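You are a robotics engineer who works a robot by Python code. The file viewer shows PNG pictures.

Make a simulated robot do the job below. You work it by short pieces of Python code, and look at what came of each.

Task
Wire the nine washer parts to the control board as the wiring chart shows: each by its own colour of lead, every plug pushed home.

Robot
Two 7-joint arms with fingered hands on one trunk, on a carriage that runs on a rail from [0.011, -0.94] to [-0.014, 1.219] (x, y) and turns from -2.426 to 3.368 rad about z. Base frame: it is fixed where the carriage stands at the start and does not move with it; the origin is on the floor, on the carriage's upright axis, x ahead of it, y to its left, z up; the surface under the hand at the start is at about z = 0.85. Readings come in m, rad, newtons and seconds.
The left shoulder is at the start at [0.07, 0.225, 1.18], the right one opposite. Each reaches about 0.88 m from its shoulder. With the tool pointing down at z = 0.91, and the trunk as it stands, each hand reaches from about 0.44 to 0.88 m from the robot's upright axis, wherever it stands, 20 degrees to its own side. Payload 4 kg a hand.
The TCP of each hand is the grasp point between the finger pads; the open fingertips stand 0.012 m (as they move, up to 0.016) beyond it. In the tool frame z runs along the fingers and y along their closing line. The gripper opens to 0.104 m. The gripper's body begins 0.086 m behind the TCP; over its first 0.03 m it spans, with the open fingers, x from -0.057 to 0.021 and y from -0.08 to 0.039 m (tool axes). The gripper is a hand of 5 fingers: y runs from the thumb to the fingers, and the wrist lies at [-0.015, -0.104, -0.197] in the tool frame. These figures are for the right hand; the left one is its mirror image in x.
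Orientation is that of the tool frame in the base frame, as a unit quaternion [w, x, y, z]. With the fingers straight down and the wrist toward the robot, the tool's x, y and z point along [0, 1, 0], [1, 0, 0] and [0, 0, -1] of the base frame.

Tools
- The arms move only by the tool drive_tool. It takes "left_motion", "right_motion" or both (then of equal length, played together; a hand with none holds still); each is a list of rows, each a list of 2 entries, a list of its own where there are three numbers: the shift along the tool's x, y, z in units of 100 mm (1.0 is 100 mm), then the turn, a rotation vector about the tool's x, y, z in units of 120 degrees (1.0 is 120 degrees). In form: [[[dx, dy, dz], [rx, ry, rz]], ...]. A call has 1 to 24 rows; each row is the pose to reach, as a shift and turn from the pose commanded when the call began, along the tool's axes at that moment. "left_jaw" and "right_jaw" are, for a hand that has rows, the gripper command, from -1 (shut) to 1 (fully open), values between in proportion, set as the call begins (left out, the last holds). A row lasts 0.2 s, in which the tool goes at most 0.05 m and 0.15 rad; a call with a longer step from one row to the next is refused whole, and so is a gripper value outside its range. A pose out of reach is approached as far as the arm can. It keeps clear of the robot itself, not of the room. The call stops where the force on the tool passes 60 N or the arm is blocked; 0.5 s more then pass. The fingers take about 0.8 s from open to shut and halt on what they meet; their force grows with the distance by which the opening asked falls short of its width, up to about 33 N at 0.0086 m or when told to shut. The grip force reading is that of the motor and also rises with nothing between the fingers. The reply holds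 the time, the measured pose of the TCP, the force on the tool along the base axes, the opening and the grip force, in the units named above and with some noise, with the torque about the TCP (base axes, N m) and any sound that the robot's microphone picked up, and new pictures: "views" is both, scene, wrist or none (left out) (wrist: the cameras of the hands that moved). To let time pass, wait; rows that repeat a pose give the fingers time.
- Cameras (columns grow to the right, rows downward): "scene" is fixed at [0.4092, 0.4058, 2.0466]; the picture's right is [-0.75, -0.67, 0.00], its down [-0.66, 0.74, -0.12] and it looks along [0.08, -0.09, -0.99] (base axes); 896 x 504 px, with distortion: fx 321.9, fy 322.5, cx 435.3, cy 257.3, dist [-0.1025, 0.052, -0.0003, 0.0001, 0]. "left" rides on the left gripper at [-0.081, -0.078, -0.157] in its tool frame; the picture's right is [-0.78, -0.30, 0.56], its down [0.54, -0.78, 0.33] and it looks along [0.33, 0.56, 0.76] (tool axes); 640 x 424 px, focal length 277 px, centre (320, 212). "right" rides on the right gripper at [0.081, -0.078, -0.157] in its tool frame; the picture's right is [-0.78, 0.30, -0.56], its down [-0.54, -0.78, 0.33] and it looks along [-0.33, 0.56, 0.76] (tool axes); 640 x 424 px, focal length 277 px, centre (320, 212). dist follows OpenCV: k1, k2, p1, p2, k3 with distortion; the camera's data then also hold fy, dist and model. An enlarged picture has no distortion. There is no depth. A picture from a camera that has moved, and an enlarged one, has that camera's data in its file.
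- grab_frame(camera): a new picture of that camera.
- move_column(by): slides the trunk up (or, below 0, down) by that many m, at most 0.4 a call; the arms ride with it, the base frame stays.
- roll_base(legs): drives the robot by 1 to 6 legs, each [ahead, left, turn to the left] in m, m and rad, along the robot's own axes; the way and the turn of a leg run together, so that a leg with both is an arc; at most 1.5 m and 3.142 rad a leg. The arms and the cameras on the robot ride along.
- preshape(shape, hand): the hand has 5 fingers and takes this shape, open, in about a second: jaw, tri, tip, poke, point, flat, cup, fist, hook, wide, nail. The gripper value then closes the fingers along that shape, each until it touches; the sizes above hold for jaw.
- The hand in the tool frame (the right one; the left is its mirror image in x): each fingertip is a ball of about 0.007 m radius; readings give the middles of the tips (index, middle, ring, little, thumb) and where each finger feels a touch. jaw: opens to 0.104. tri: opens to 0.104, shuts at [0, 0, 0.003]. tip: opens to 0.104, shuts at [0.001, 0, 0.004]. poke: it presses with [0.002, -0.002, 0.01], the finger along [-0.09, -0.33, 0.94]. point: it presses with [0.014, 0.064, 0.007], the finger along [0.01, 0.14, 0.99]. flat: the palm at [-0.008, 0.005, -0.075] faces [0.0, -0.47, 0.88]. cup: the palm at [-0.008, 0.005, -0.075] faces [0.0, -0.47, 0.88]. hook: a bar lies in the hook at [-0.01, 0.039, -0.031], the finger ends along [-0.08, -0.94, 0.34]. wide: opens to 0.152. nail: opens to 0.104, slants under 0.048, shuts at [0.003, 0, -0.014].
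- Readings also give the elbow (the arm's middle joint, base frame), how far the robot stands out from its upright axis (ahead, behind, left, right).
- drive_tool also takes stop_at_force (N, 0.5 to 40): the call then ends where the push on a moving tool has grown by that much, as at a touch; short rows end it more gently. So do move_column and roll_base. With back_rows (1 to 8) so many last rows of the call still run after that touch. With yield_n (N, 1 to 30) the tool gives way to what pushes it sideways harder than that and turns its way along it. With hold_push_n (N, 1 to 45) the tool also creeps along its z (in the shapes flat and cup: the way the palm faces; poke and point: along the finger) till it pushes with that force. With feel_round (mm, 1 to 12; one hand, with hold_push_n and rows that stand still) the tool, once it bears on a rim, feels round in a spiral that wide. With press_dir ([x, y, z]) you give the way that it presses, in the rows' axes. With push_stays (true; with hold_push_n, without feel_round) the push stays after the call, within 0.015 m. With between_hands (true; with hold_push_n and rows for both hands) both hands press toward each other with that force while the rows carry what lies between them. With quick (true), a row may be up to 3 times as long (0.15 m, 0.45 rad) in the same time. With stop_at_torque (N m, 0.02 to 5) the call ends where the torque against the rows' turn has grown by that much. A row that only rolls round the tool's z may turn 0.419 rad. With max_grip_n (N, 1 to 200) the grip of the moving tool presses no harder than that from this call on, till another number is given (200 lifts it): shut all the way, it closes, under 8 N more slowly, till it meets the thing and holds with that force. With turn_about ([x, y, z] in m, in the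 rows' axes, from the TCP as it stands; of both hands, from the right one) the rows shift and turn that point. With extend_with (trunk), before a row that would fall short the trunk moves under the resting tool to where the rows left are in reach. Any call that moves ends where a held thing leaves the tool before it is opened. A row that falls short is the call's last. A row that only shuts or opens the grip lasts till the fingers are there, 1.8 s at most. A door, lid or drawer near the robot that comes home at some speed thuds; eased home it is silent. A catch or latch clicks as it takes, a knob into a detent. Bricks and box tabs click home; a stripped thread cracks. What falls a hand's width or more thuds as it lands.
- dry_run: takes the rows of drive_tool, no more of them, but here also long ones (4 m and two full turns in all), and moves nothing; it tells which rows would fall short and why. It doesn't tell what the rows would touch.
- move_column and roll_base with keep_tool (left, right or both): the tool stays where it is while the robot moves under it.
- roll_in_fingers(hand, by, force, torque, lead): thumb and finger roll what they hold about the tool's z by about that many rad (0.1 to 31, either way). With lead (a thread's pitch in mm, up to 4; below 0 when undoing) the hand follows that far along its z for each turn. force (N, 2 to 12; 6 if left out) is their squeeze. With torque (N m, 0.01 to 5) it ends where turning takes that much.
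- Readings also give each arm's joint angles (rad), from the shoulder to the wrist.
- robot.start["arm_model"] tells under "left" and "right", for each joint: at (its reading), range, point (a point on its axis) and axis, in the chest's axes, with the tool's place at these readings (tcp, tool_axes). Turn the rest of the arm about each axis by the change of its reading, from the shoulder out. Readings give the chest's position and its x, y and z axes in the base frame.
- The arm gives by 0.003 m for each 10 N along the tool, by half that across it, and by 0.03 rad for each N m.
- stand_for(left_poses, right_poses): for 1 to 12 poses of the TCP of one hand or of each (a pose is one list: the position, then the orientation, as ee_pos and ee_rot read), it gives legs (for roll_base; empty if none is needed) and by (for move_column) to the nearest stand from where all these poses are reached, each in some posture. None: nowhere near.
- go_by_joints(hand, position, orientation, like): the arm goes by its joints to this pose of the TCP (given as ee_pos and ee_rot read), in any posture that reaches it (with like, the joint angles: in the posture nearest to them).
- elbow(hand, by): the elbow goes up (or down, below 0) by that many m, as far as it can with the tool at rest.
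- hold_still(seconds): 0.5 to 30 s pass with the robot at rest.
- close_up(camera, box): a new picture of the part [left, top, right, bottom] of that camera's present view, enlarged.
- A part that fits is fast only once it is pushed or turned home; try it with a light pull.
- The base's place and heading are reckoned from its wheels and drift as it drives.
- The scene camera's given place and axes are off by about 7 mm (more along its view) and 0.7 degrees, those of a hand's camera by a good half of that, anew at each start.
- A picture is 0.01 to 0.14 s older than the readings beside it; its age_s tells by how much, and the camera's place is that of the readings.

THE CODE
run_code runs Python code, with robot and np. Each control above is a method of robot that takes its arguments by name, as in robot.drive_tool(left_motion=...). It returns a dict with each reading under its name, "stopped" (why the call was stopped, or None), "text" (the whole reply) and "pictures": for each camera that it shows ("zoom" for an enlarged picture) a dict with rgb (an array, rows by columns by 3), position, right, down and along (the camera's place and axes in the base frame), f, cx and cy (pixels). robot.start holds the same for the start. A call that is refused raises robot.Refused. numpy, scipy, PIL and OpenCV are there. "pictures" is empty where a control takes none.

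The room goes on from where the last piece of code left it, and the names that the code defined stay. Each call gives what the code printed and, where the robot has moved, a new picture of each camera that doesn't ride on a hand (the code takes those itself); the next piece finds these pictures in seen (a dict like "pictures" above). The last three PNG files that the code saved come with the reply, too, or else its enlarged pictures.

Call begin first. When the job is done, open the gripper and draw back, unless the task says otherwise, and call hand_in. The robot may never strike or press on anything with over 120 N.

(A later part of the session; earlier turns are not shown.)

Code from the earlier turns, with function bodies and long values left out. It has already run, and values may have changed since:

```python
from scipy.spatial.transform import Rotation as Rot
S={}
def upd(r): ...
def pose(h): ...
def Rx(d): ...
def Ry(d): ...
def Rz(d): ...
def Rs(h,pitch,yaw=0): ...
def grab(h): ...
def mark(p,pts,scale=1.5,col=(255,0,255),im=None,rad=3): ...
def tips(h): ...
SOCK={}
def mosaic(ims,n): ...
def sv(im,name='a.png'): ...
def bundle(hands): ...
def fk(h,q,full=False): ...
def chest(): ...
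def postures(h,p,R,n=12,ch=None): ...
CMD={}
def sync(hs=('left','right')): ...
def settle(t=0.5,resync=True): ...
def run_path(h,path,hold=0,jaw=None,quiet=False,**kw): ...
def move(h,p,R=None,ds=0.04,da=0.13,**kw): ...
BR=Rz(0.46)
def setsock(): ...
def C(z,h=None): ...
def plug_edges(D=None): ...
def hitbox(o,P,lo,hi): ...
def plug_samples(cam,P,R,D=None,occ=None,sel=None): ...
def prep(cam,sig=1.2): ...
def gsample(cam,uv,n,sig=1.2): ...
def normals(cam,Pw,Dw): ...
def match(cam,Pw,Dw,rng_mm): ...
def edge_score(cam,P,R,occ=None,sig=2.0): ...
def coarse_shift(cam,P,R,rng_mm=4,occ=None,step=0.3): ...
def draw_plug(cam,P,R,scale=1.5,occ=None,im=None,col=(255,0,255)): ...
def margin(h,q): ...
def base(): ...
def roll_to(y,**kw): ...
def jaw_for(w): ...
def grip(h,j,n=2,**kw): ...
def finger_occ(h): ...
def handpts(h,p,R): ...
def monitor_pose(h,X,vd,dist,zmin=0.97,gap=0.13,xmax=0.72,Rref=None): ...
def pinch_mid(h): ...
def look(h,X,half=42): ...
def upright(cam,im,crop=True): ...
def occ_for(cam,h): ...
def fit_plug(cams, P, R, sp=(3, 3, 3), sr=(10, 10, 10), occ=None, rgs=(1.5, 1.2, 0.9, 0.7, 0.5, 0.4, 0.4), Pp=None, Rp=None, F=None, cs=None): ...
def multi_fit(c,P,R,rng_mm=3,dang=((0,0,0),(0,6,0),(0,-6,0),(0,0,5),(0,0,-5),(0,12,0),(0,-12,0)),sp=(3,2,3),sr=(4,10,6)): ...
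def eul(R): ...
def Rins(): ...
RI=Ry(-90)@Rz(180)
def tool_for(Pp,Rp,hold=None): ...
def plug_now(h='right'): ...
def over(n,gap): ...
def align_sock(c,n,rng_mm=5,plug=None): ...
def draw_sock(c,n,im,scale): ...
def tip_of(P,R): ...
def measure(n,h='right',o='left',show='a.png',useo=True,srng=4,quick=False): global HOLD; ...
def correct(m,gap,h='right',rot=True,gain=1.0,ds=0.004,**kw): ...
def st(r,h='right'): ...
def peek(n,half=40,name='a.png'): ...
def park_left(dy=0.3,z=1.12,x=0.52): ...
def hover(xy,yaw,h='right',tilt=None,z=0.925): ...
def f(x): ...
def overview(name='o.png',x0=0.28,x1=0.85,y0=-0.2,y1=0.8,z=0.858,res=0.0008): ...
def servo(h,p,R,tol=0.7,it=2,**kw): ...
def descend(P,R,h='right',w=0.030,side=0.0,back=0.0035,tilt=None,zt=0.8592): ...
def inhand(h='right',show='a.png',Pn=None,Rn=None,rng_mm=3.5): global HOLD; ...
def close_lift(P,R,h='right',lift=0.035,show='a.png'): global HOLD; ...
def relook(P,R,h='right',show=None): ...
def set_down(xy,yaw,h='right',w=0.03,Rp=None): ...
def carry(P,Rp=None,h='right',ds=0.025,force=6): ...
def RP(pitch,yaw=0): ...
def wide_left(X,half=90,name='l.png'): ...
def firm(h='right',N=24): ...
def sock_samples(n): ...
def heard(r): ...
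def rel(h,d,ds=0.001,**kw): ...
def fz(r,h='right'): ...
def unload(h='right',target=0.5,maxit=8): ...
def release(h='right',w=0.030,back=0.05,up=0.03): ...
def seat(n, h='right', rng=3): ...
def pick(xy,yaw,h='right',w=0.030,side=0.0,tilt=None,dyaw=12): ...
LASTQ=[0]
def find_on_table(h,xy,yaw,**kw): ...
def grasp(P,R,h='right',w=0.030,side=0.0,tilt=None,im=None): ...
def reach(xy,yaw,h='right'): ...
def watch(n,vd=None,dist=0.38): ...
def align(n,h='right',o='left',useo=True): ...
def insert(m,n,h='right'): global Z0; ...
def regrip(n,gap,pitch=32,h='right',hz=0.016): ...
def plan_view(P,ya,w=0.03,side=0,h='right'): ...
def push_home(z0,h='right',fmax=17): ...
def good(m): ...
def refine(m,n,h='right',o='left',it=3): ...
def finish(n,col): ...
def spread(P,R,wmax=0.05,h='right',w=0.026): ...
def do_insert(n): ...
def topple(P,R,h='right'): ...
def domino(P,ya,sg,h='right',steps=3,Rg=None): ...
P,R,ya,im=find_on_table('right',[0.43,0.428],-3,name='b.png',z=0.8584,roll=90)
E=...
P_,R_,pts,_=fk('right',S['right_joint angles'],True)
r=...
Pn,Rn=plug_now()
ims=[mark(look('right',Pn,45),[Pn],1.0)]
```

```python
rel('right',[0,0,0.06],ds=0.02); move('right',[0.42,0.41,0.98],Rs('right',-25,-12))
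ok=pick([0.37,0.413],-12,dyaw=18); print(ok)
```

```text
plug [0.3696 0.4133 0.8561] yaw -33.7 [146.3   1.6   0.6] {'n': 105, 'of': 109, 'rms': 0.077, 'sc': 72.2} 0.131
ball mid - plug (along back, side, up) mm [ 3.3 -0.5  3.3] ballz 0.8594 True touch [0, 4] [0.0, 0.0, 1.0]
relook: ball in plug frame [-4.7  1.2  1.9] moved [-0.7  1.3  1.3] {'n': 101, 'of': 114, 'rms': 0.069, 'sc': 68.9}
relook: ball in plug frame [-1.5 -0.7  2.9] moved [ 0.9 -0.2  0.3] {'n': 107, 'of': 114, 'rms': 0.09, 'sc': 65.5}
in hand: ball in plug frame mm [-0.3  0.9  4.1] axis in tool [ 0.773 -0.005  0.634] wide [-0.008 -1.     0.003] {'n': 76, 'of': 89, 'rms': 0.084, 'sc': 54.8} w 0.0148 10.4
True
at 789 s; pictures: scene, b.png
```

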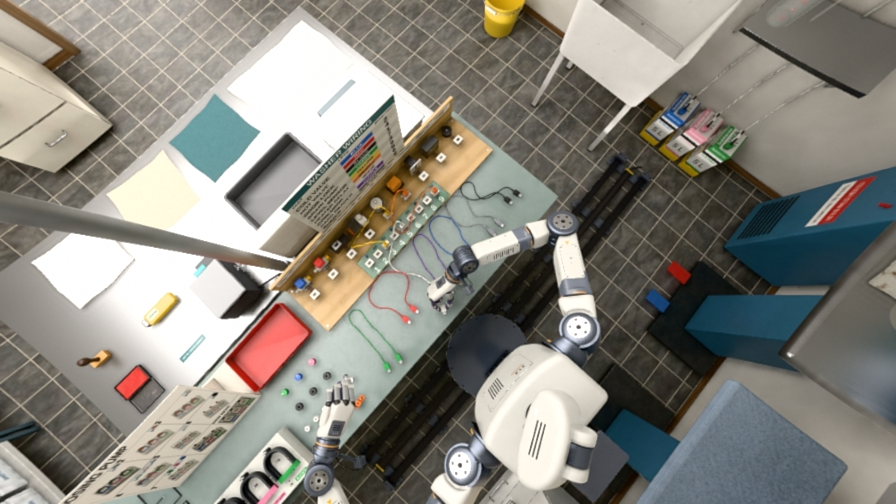

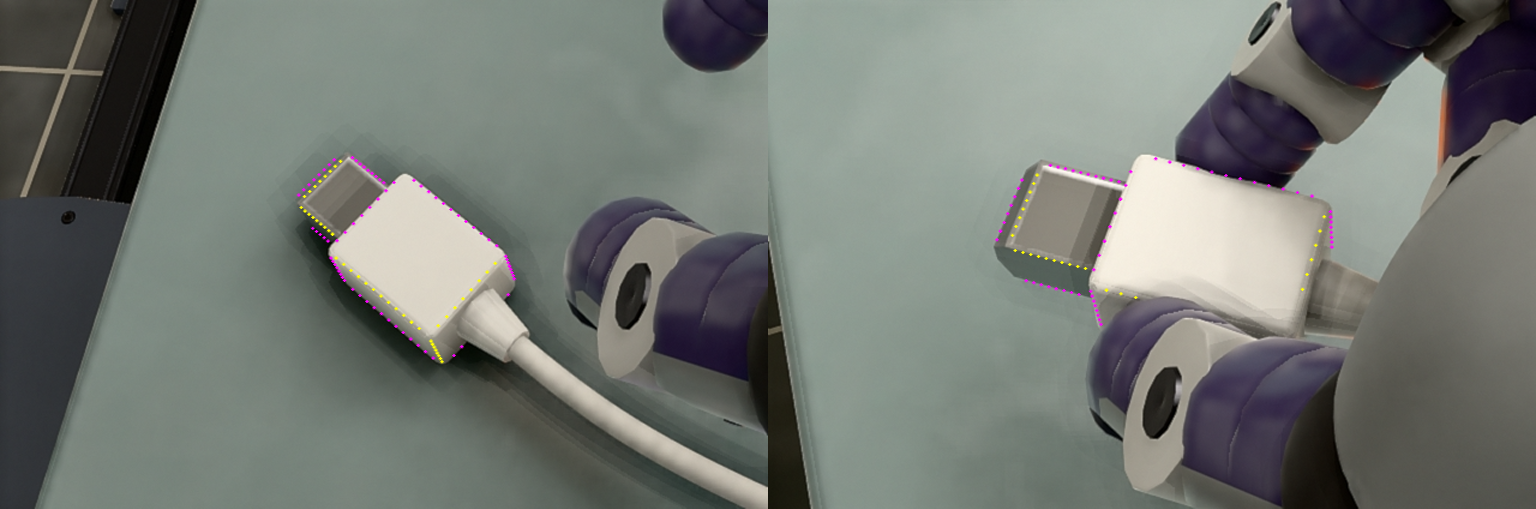

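```python
carry([0.42,0.40,0.98],RP(10,-25),force=None); carry([0.50,0.36,1.10],RP(45,-10),force=None)
roll_to(0.22)
carry([0.66,0.10,1.10],RP(90,0),force=None)
n='coin'; carry(over(n,0.14),BR@RI,force=None); carry(over(n,0.06),BR@RI,force=None)
watch(n); overview(y0=-0.2,y1=0.6); wide_left(SOCK[n]+[-0.02,0.03,0.04],100)
```

```text
monitor (0, -30, 40) [0.733  0.2771 1.0256] [ 1.35  0.61 -1.44  1.27 -0.64  0.4   1.38]
at 806 s; pictures: scene, o.png, l.png
```

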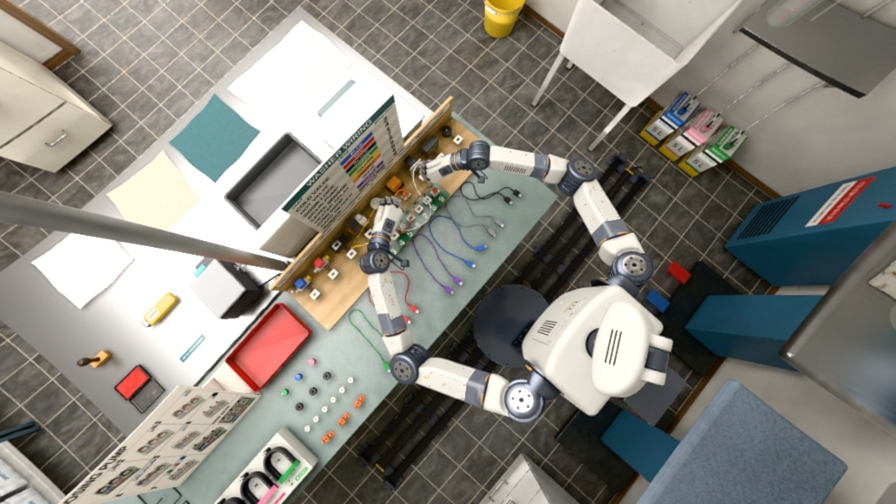

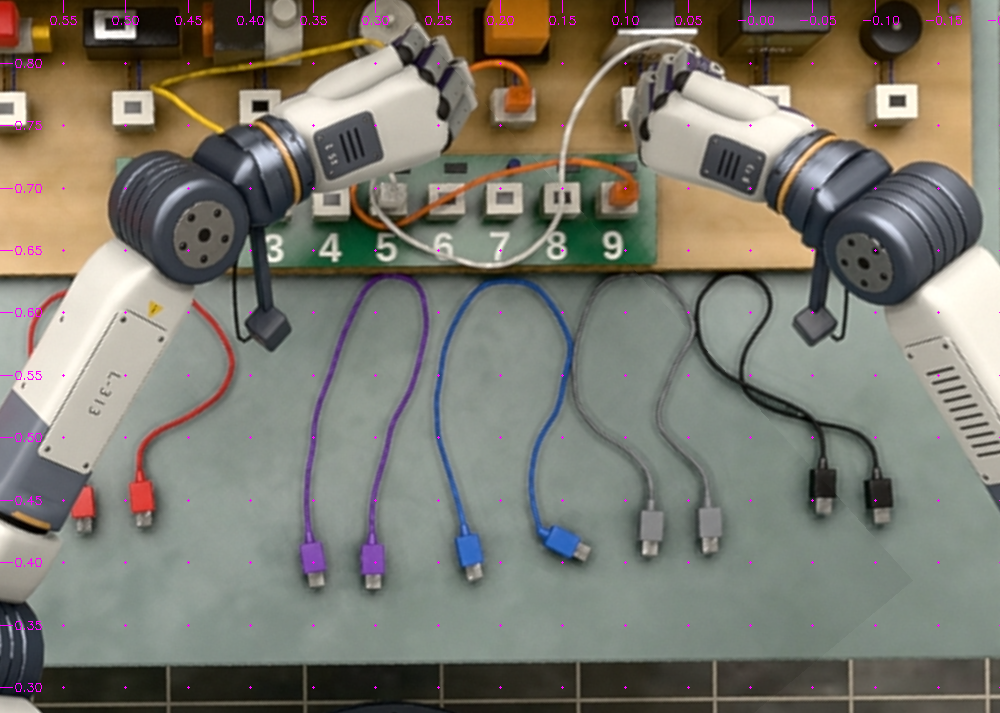

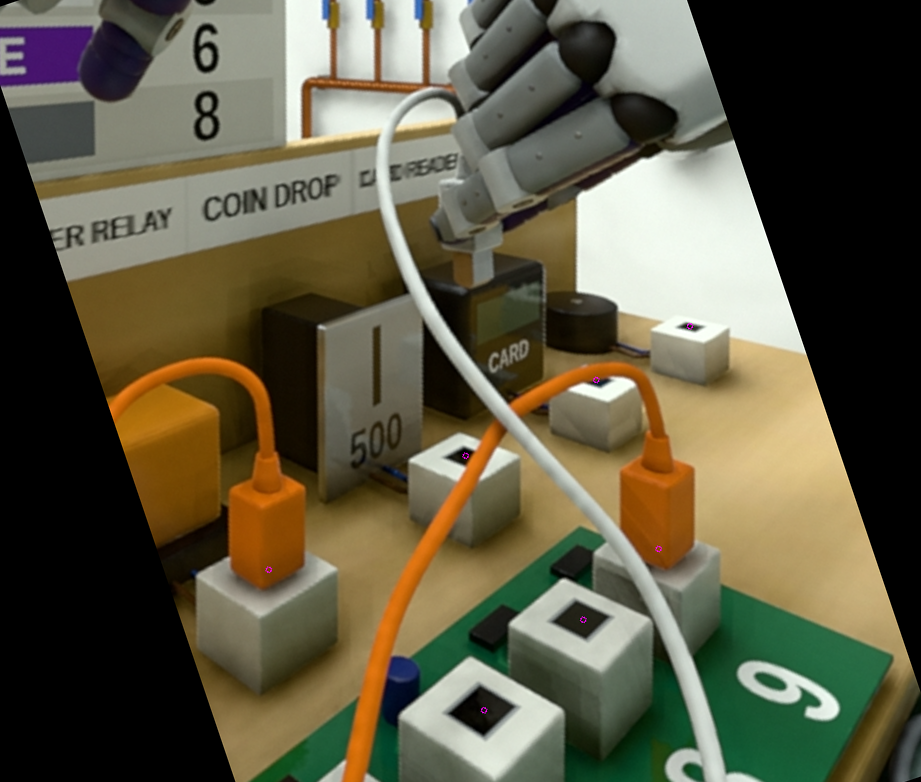

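```python
m=do_insert(n)
```

```text
in hand: ball in plug frame mm [-2.2  0.9  5.4] axis in tool [0.785 0.012 0.62 ] wide [ 0.007 -1.     0.011] {'n': 77, 'of': 85, 'rms': 0.088, 'sc': 54.8} w 0.0145 11.3
coin tip off mm [-2.67 -2.92 11.86] ang [-0.2 -0.1 -2.4] {'n': 120, 'of': 137, 'rms': 0.096, 'sc': 76.3, 't': np.float64(-1.0)} sock [([-0.5, 0.1, -1.7], 0.23), ([0.2, 0.3, -0.5], 0.16)]
coin tip off mm [ 0.04 -0.05  4.05] ang [-2.9  1.8  0.7] {'n': 101, 'of': 124, 'rms': 0.074, 'sc': 74.8, 't': np.float64(-1.0)} sock [([-0.3, -0.2, -1.5], 0.2), ([1.2, 1.3, 0.2], 0.12)]
pos [0.7564, 0.0984, 0.9071] F [0.4, 1.7, 1.8] None M [0.0, 0.12, -0.03] w 0.0106 24.6 []
entered 4.8
NOT IN
False
at 814 s; pictures: scene, b.png, a.png, c.png
```

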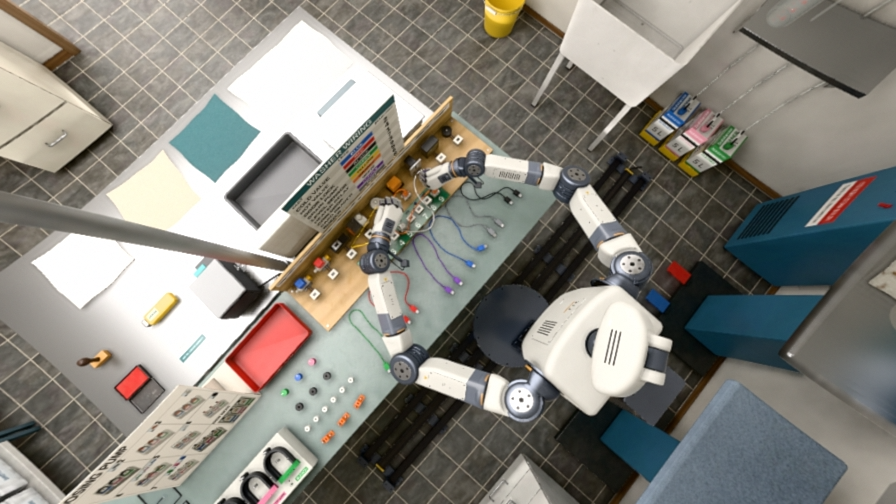

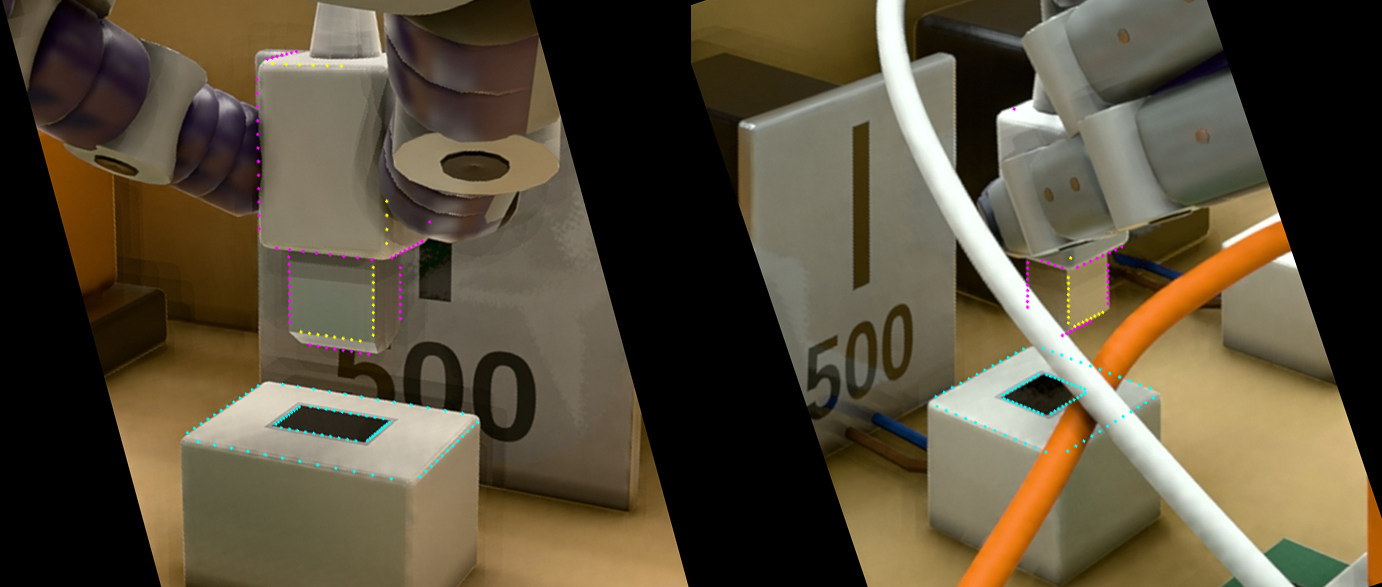

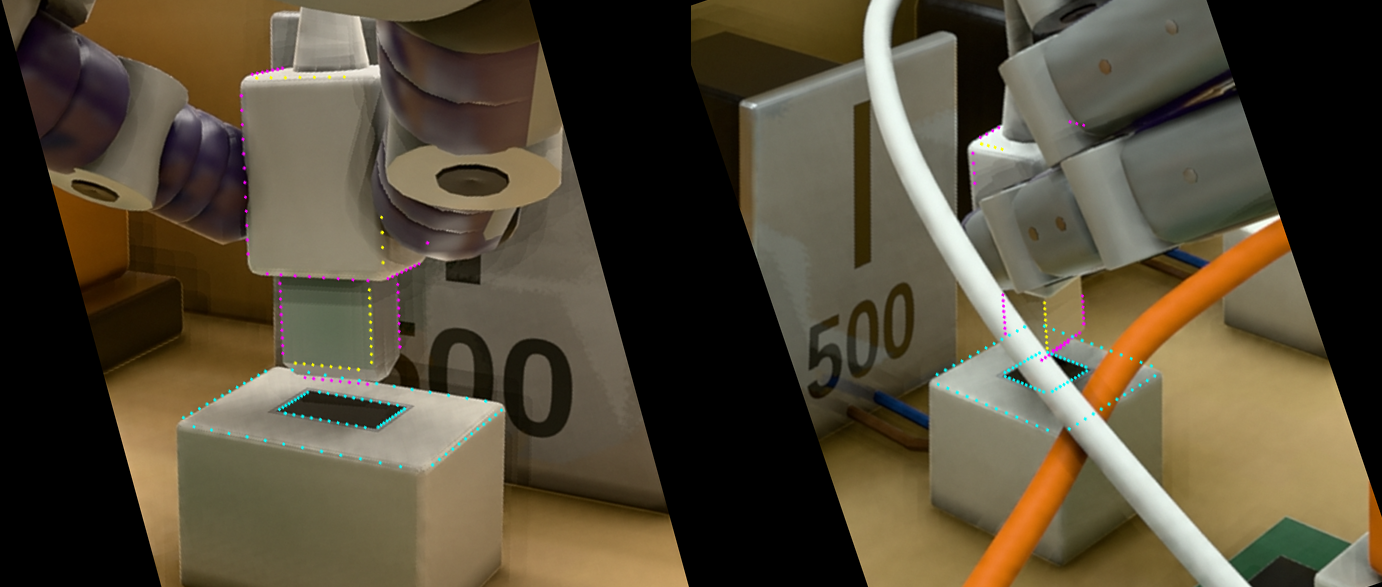

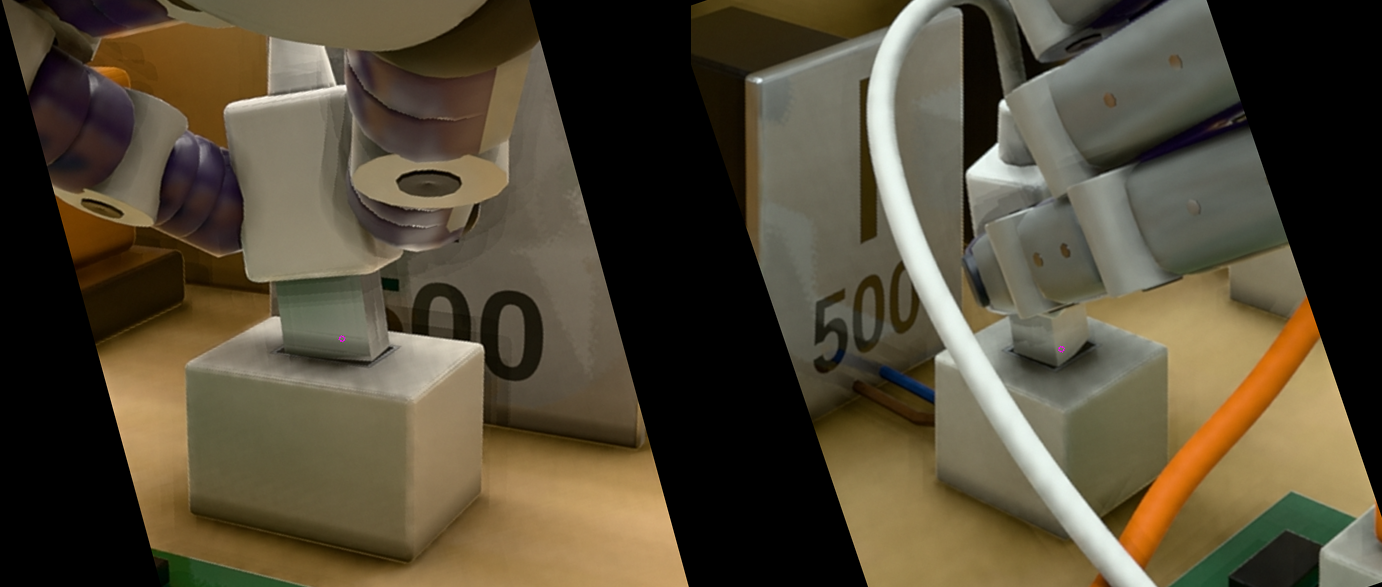

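```python
print(S['right_fingertips'],S.get('right_touch')); r=rel('right',[0,0,0],hold=3); st(r)
wide_left(SOCK['p9']+[0.03,0,0.03],62,'l.png'); g=C(grab('right'),'right'); sv(upright(g,mark(g,[SOCK['p9']],1.6)),'r.png')
```

```text
[[0.0018, 0.0121, 0.0033], [-0.0086, -0.002, -0.0602], [-0.0238, -0.0039, -0.0655], [-0.0364, -0.0061, -0.0699], [-0.001, -0.0144, 0.0029]] [[0.001, 0.0087, 0.0042], None, None, None, [-0.0013, -0.0093, 0.0033]]
pos [0.7562, 0.0986, 0.907] F [0.4, -0.1, 2.8] [0.42, 0.44, 2.55] M [0.01, 0.15, -0.09] w 0.0106 24.4 []
at 815 s; pictures: scene, l.png, r.png
```

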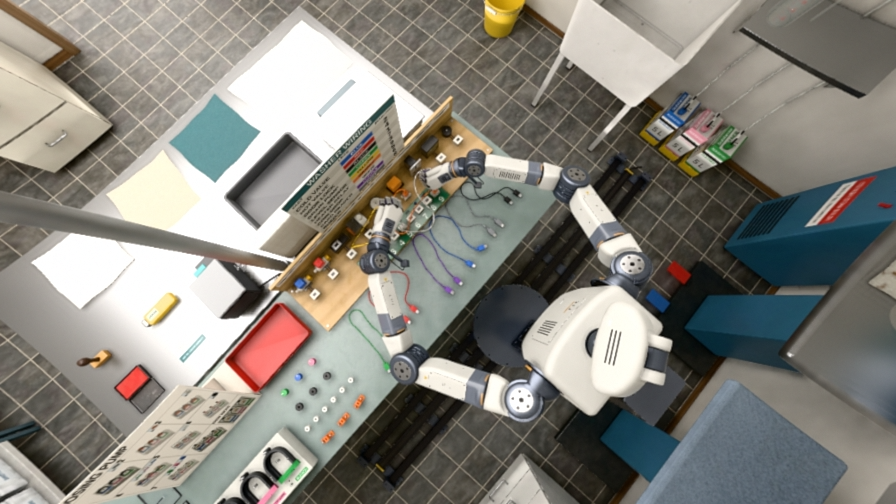

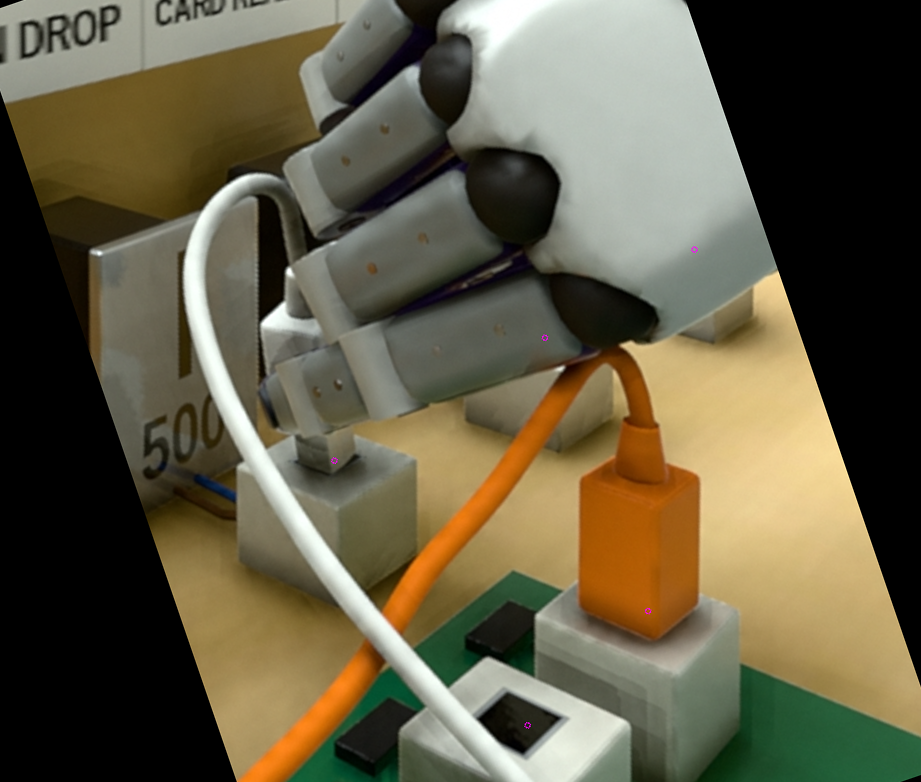

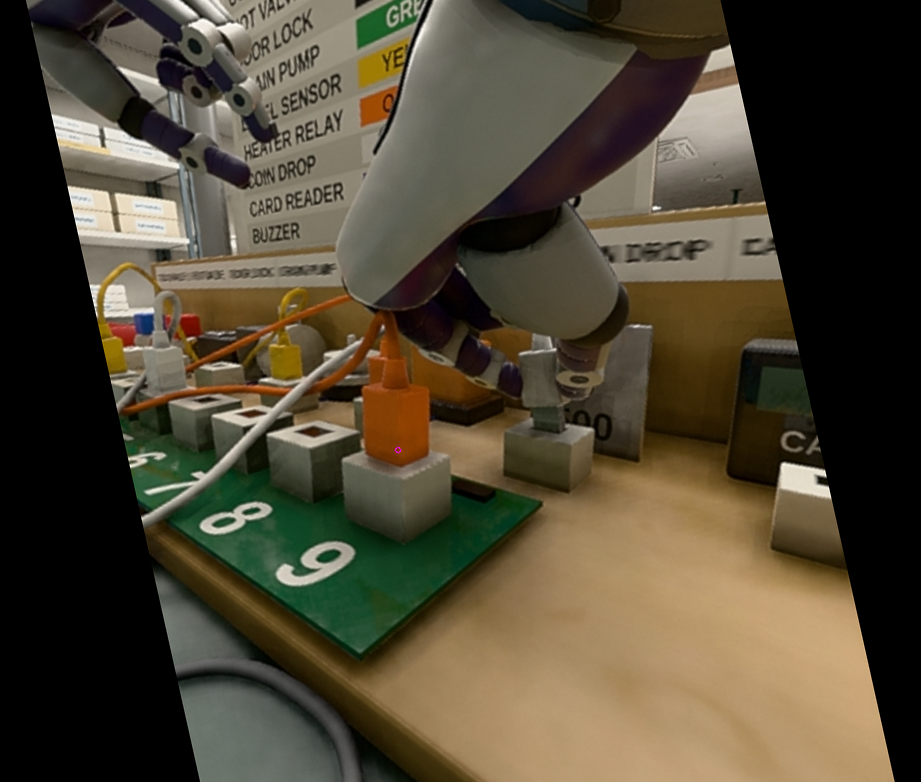

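```python
r=rel('right',[-0.0005,-0.003,0],hold=2); st(r)
for i in range(4):
    r=rel('right',[0,0,-0.003],stop_at_force=5,hold=2,quiet=True); st(r); dep=(Z0-pose('right')[0][2])*1000; print(dep,r['stopped'] is not None)
    if r['stopped'] or dep>9 or fz(r)>7: break
peek(n,name='c.png'); wide_left(SOCK['p9']+[0.03,0,0.03],62,'l.png')
```

```text
pos [0.7535, 0.0959, 0.9077] F [0.6, 2.9, 3.1] [0.98, 3.71, 3.01] M [0.1, 0.15, -0.04] w 0.0106 24.5 []
pos [0.7538, 0.0958, 0.9071] F [0.8, 3.1, 5.9] [0.16, 3.13, 6.27] M [0.06, 0.1, -0.07] w 0.0106 24.3 []
4.8000000000000265 False
pos [0.7553, 0.0957, 0.9058] F [0.0, 2.0, 9.1] [0.41, 3.03, 10.1] M [0.07, 0.17, -0.03] w 0.0106 23.4 []
6.099999999999994 False
at 819 s; pictures: scene, c.png, l.png
```

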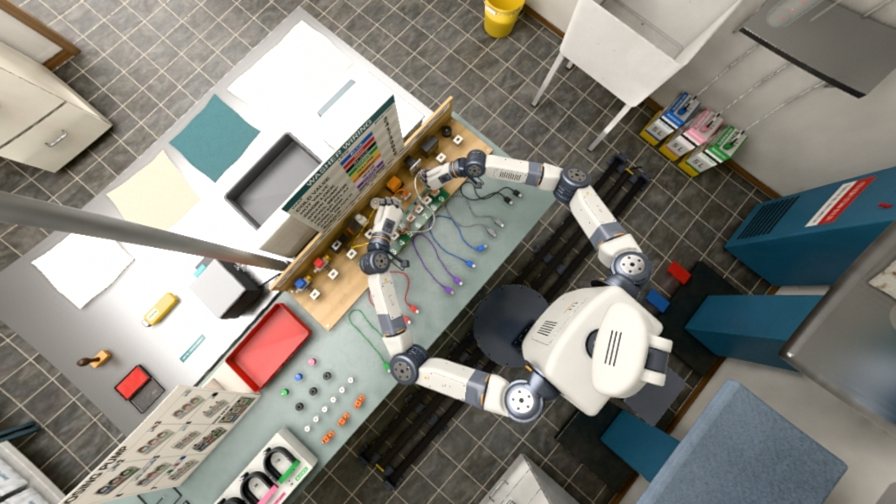

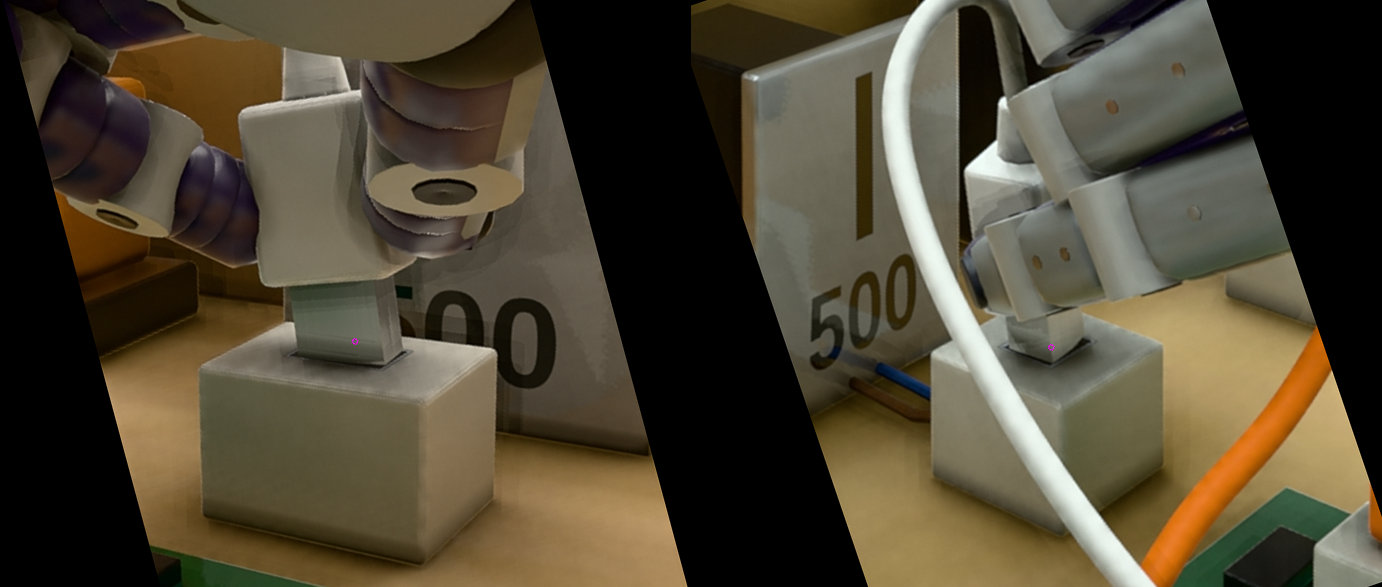

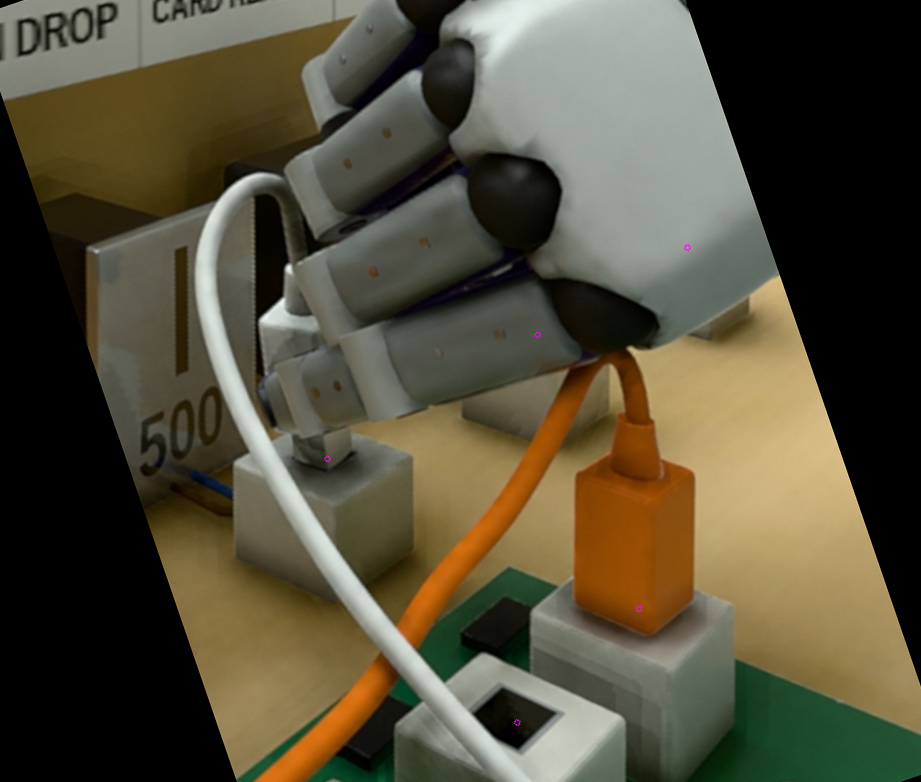

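```python
unload(target=3); r=rel('right',[0,0,0.03],ds=0.003,stop_at_force=8); settle(); st(r)
inhand(show='b.png',rng_mm=4)
Pn,Rn=plug_now(); print(np.degrees(Rot.from_matrix(Rn@RI.T).as_rotvec()))
```

```text
unload 0.9063 4.68 []
  unload 0.9063 4.56 []
  unload 0.9063 4.2 []
  unload 0.9061 2.98 []
pos [0.7551, 0.0941, 0.9355] F [-0.4, -0.2, -0.2] None M [-0.04, 0.0, 0.03] w 0.0109 10.5 []
in hand: ball in plug frame mm [-0.7  0.3  2.4] axis in tool [ 0.781 -0.111  0.615] wide [-0.1   -0.994 -0.051] {'n': 69, 'of': 89, 'rms': 0.095, 'sc': 48.6} w 0.0109 10.8
[-6.9327  0.3011  3.5116]
at 827 s; pictures: scene, b.png
```

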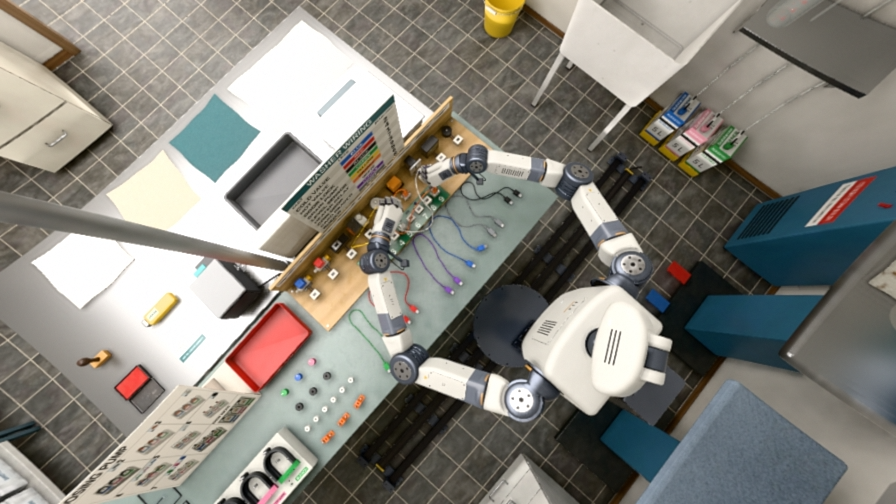

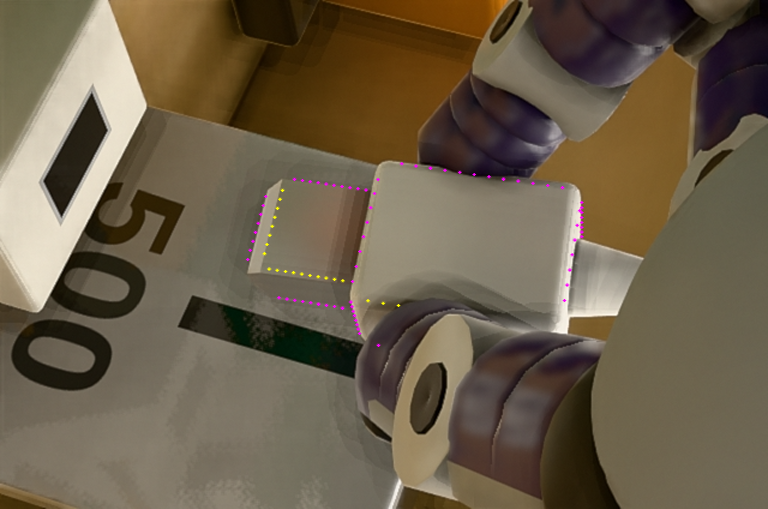

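```python
def pivot_on_board(xy,ang,h='right',zb=0.8615):
    carry([xy[0],xy[1],zb+0.0254+0.03],BR@RI,force=4)
    rel(h,[0,0,-0.022],ds=0.005,stop_at_force=3); r=rel(h,[0,0,-0.016],stop_at_force=2.5,max_grip_n=11,quiet=True); st(r); print(tip_of(*plug_now(h)))
    r=rel(h,[0,0,-0.001],hold=2); st(r)
    Pn,Rn=plug_now(h); pm,Rm=pose(h); cpt=pm+Rm@pinch_mid(h); pc,Rc=CMD[h]
    path=[(pc+(Ry(a)-np.eye(3))@(pm-cpt),Ry(a)@Rc) for a in np.linspace(0,ang,10)[1:]]
    r=run_path(h,path,hold=2,stop_at_force=6); st(r)
    rel(h,[0,0,0.02],ds=0.004); grip(h,-1,n=3,max_grip_n=24); settle()
    return inhand(h,show='b.png',Pn=Pn+[0,0,0.018],Rn=Rn,rng_mm=6)
rel('right',[0,0,0.04],ds=0.01); carry([0.72,0.03,0.97],BR@RI,force=None)
pivot_on_board([0.70,0.02],17);
```

```text
pos [0.6937, 0.0211, 0.8866] F [-0.6, 0.4, 1.9] None M [0.01, -0.02, 0.02] w 0.0098 6.2 []
[0.6998 0.0204 0.8589]
pos [0.6922, 0.0203, 0.8857] F [0.7, -1.0, 1.4] [0.33, 0.24, 2.04] M [-0.02, 0.01, 0.0] w 0.0098 4.8 []
pos [0.6948, 0.0194, 0.8888] F [0.4, -0.3, 1.6] [0.8, 0.55, 2.14] M [0.04, 0.02, 0.0] w 0.0076 5.1 []
in hand: ball in plug frame mm [ 0.4 -0.1  0.7] axis in tool [ 0.651 -0.062  0.757] wide [-0.061 -0.998 -0.029] {'n': 74, 'of': 83, 'rms': 0.097, 'sc': 51.6} w 0.0081 10.7
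at 844 s; pictures: scene, b.png
```

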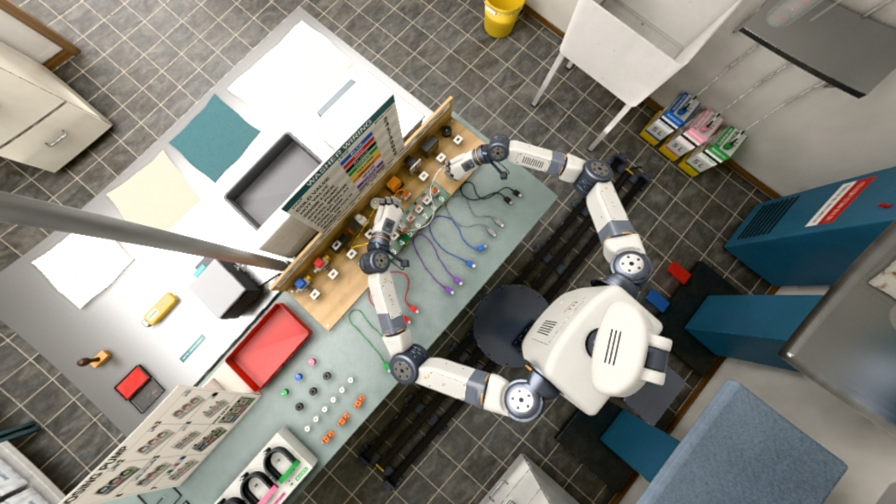

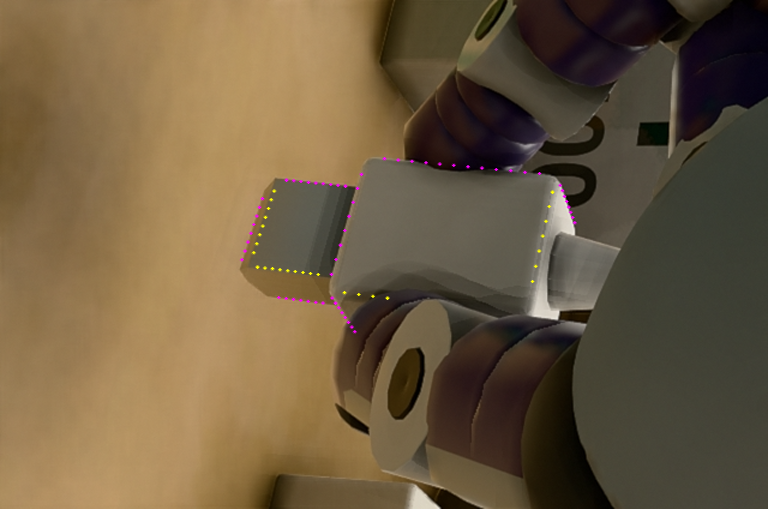

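```python
print(S['right_fingertips'],S.get('right_touch'))
carry([0.72,0.03,0.99],BR@RI,force=None); carry(over(n,0.07),BR@RI,force=None); carry(over(n,0.04),BR@RI,force=4); settle()
m=do_insert(n)
```

```text
[[0.0007, 0.0124, 0.0057], [-0.0089, -0.0023, -0.0575], [-0.0257, -0.0056, -0.0649], [-0.0377, -0.006, -0.07], [-0.0011, -0.0152, 0.0026]] [[0.0, 0.0084, 0.0053], None, None, None, [-0.0013, -0.0091, 0.0028]]
in hand: ball in plug frame mm [-1.3  1.4  1.9] axis in tool [ 0.654 -0.055  0.755] wide [-0.07  -0.997 -0.013] {'n': 74, 'of': 83, 'rms': 0.096, 'sc': 47.5} w 0.0081 10.6
coin tip off mm [-2.47 -1.57 11.08] ang [-0.3  0.3 -1.1] {'n': 125, 'of': 131, 'rms': 0.089, 'sc': 85.2, 't': np.float64(-1.0)} sock [([-0.4, 0.9, 0.6], 0.21), ([1.5, 1.6, 2.0], 0.14)]
coin tip off mm [-0.96 -0.7   3.69] ang [-0.9  2.  -0.7] {'n': 99, 'of': 119, 'rms': 0.093, 'sc': 72.3, 't': np.float64(1.0)} sock [([0.3, -0.9, -0.8], 0.19), ([1.7, 1.8, 2.1], 0.11)]
pos [0.7551, 0.0948, 0.9036] F [-2.3, 0.5, 1.5] None M [-0.03, -0.02, 0.04] w 0.0064 24.0 []
entered 7.1
  push depth 9.2 F [-2.17  0.16  7.04] thumb dx -2.6 [] 
  push depth 10.6 F [-1.9  -0.43  8.87] thumb dx -4.4 [] 
(False, np.float64(10.600000000000055))
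at 861 s; pictures: scene, b.png, a.png, c.png
```

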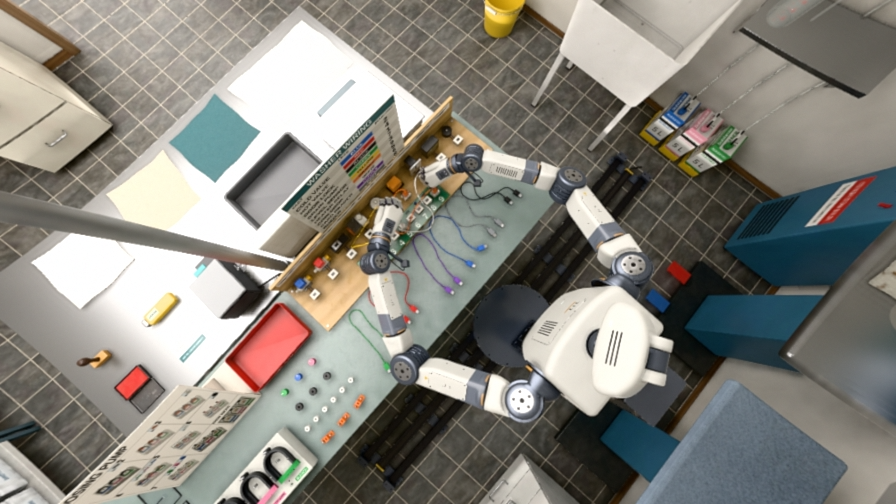

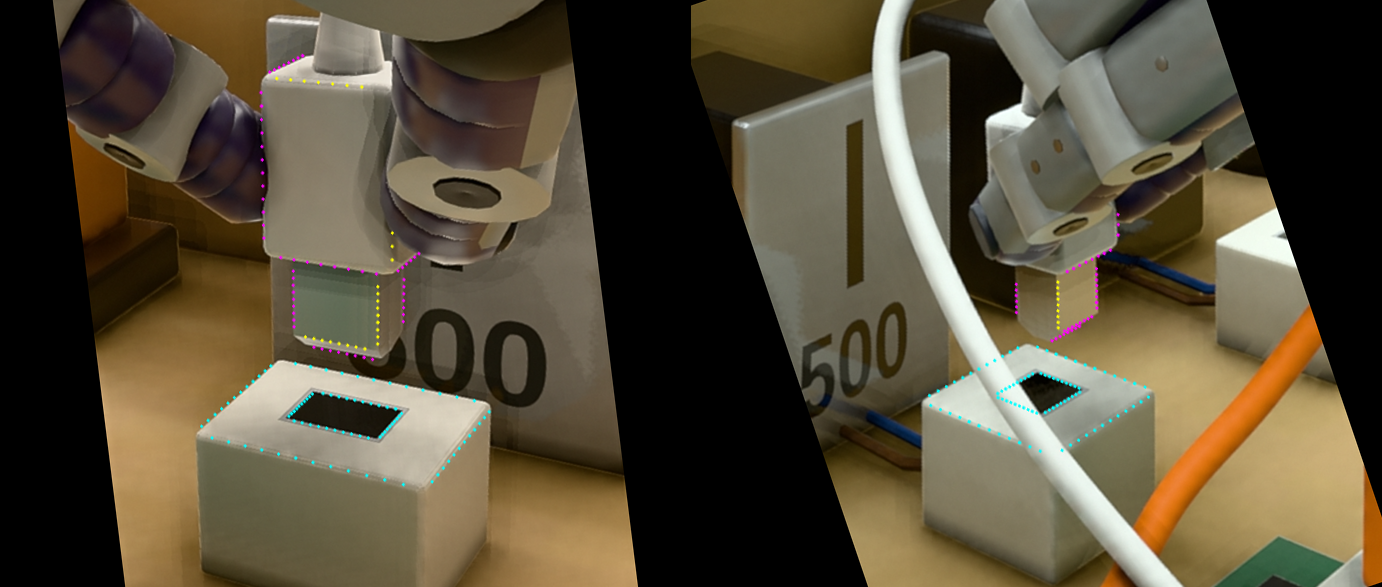

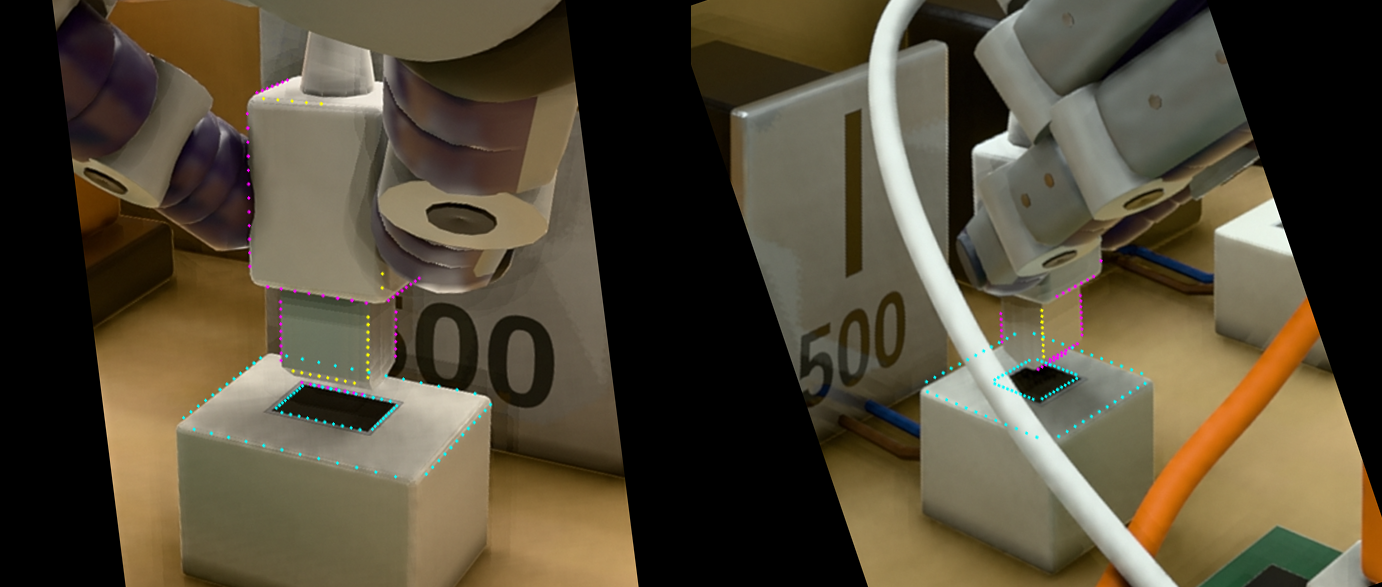

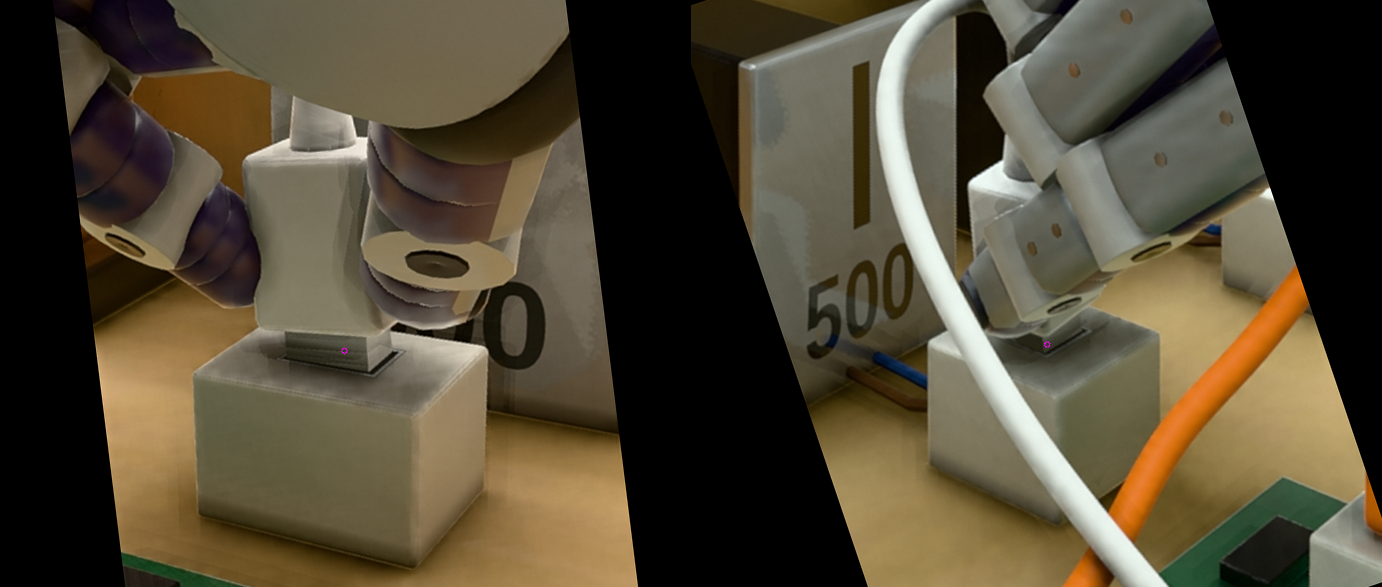

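```python
def redo(n,gap=0.004,pitch=32,h='right'):
    unload(target=1.5); release(back=0.03,up=0.004)
    d,s_=regrip(n,gap,pitch,hz=0.015)
    if s_ or abs(d[0])>0.0035 or abs(d[1])>0.003 or not 0<d[2]<0.008: print('CHECK'); peek(n,name='c.png'); return
    r=grip(h,-1,n=3,max_grip_n=14); r=grip(h,-1,n=3,max_grip_n=26); st(r)
    print(push_home(pose(h)[0][2])); peek(n,name='c.png')
redo(n)
```

```text
unload 0.901 5.83 []
  unload 0.9012 3.2 []
  unload 0.9013 1.97 []
relook: ball in plug frame [-1.5  1.5 -1. ] moved [-0.1 -0.1  1.5] {'n': 67, 'of': 78, 'rms': 0.08, 'sc': 50.2}
ball-plug base mm [ 0.9933 -1.4799  1.5291]
pos [0.7581, 0.0916, 0.9048] F [0.5, 0.5, 0.6] [0.02, 1.41, 0.69] M [0.04, 0.03, 0.0] w 0.0086 25.7 []
  push depth 2.2 F [-0.29 -0.4   9.4 ] thumb dx -1.7 [] 
  push depth 4.9 F [-1.67 -0.78  8.8 ] thumb dx -1.7 ['heard: snap'] 
  push depth 6.4 F [-2.19 -1.73 12.7 ] thumb dx -1.7 [] 
(True, np.float64(6.400000000000072))
at 884 s; pictures: scene, c.png
```

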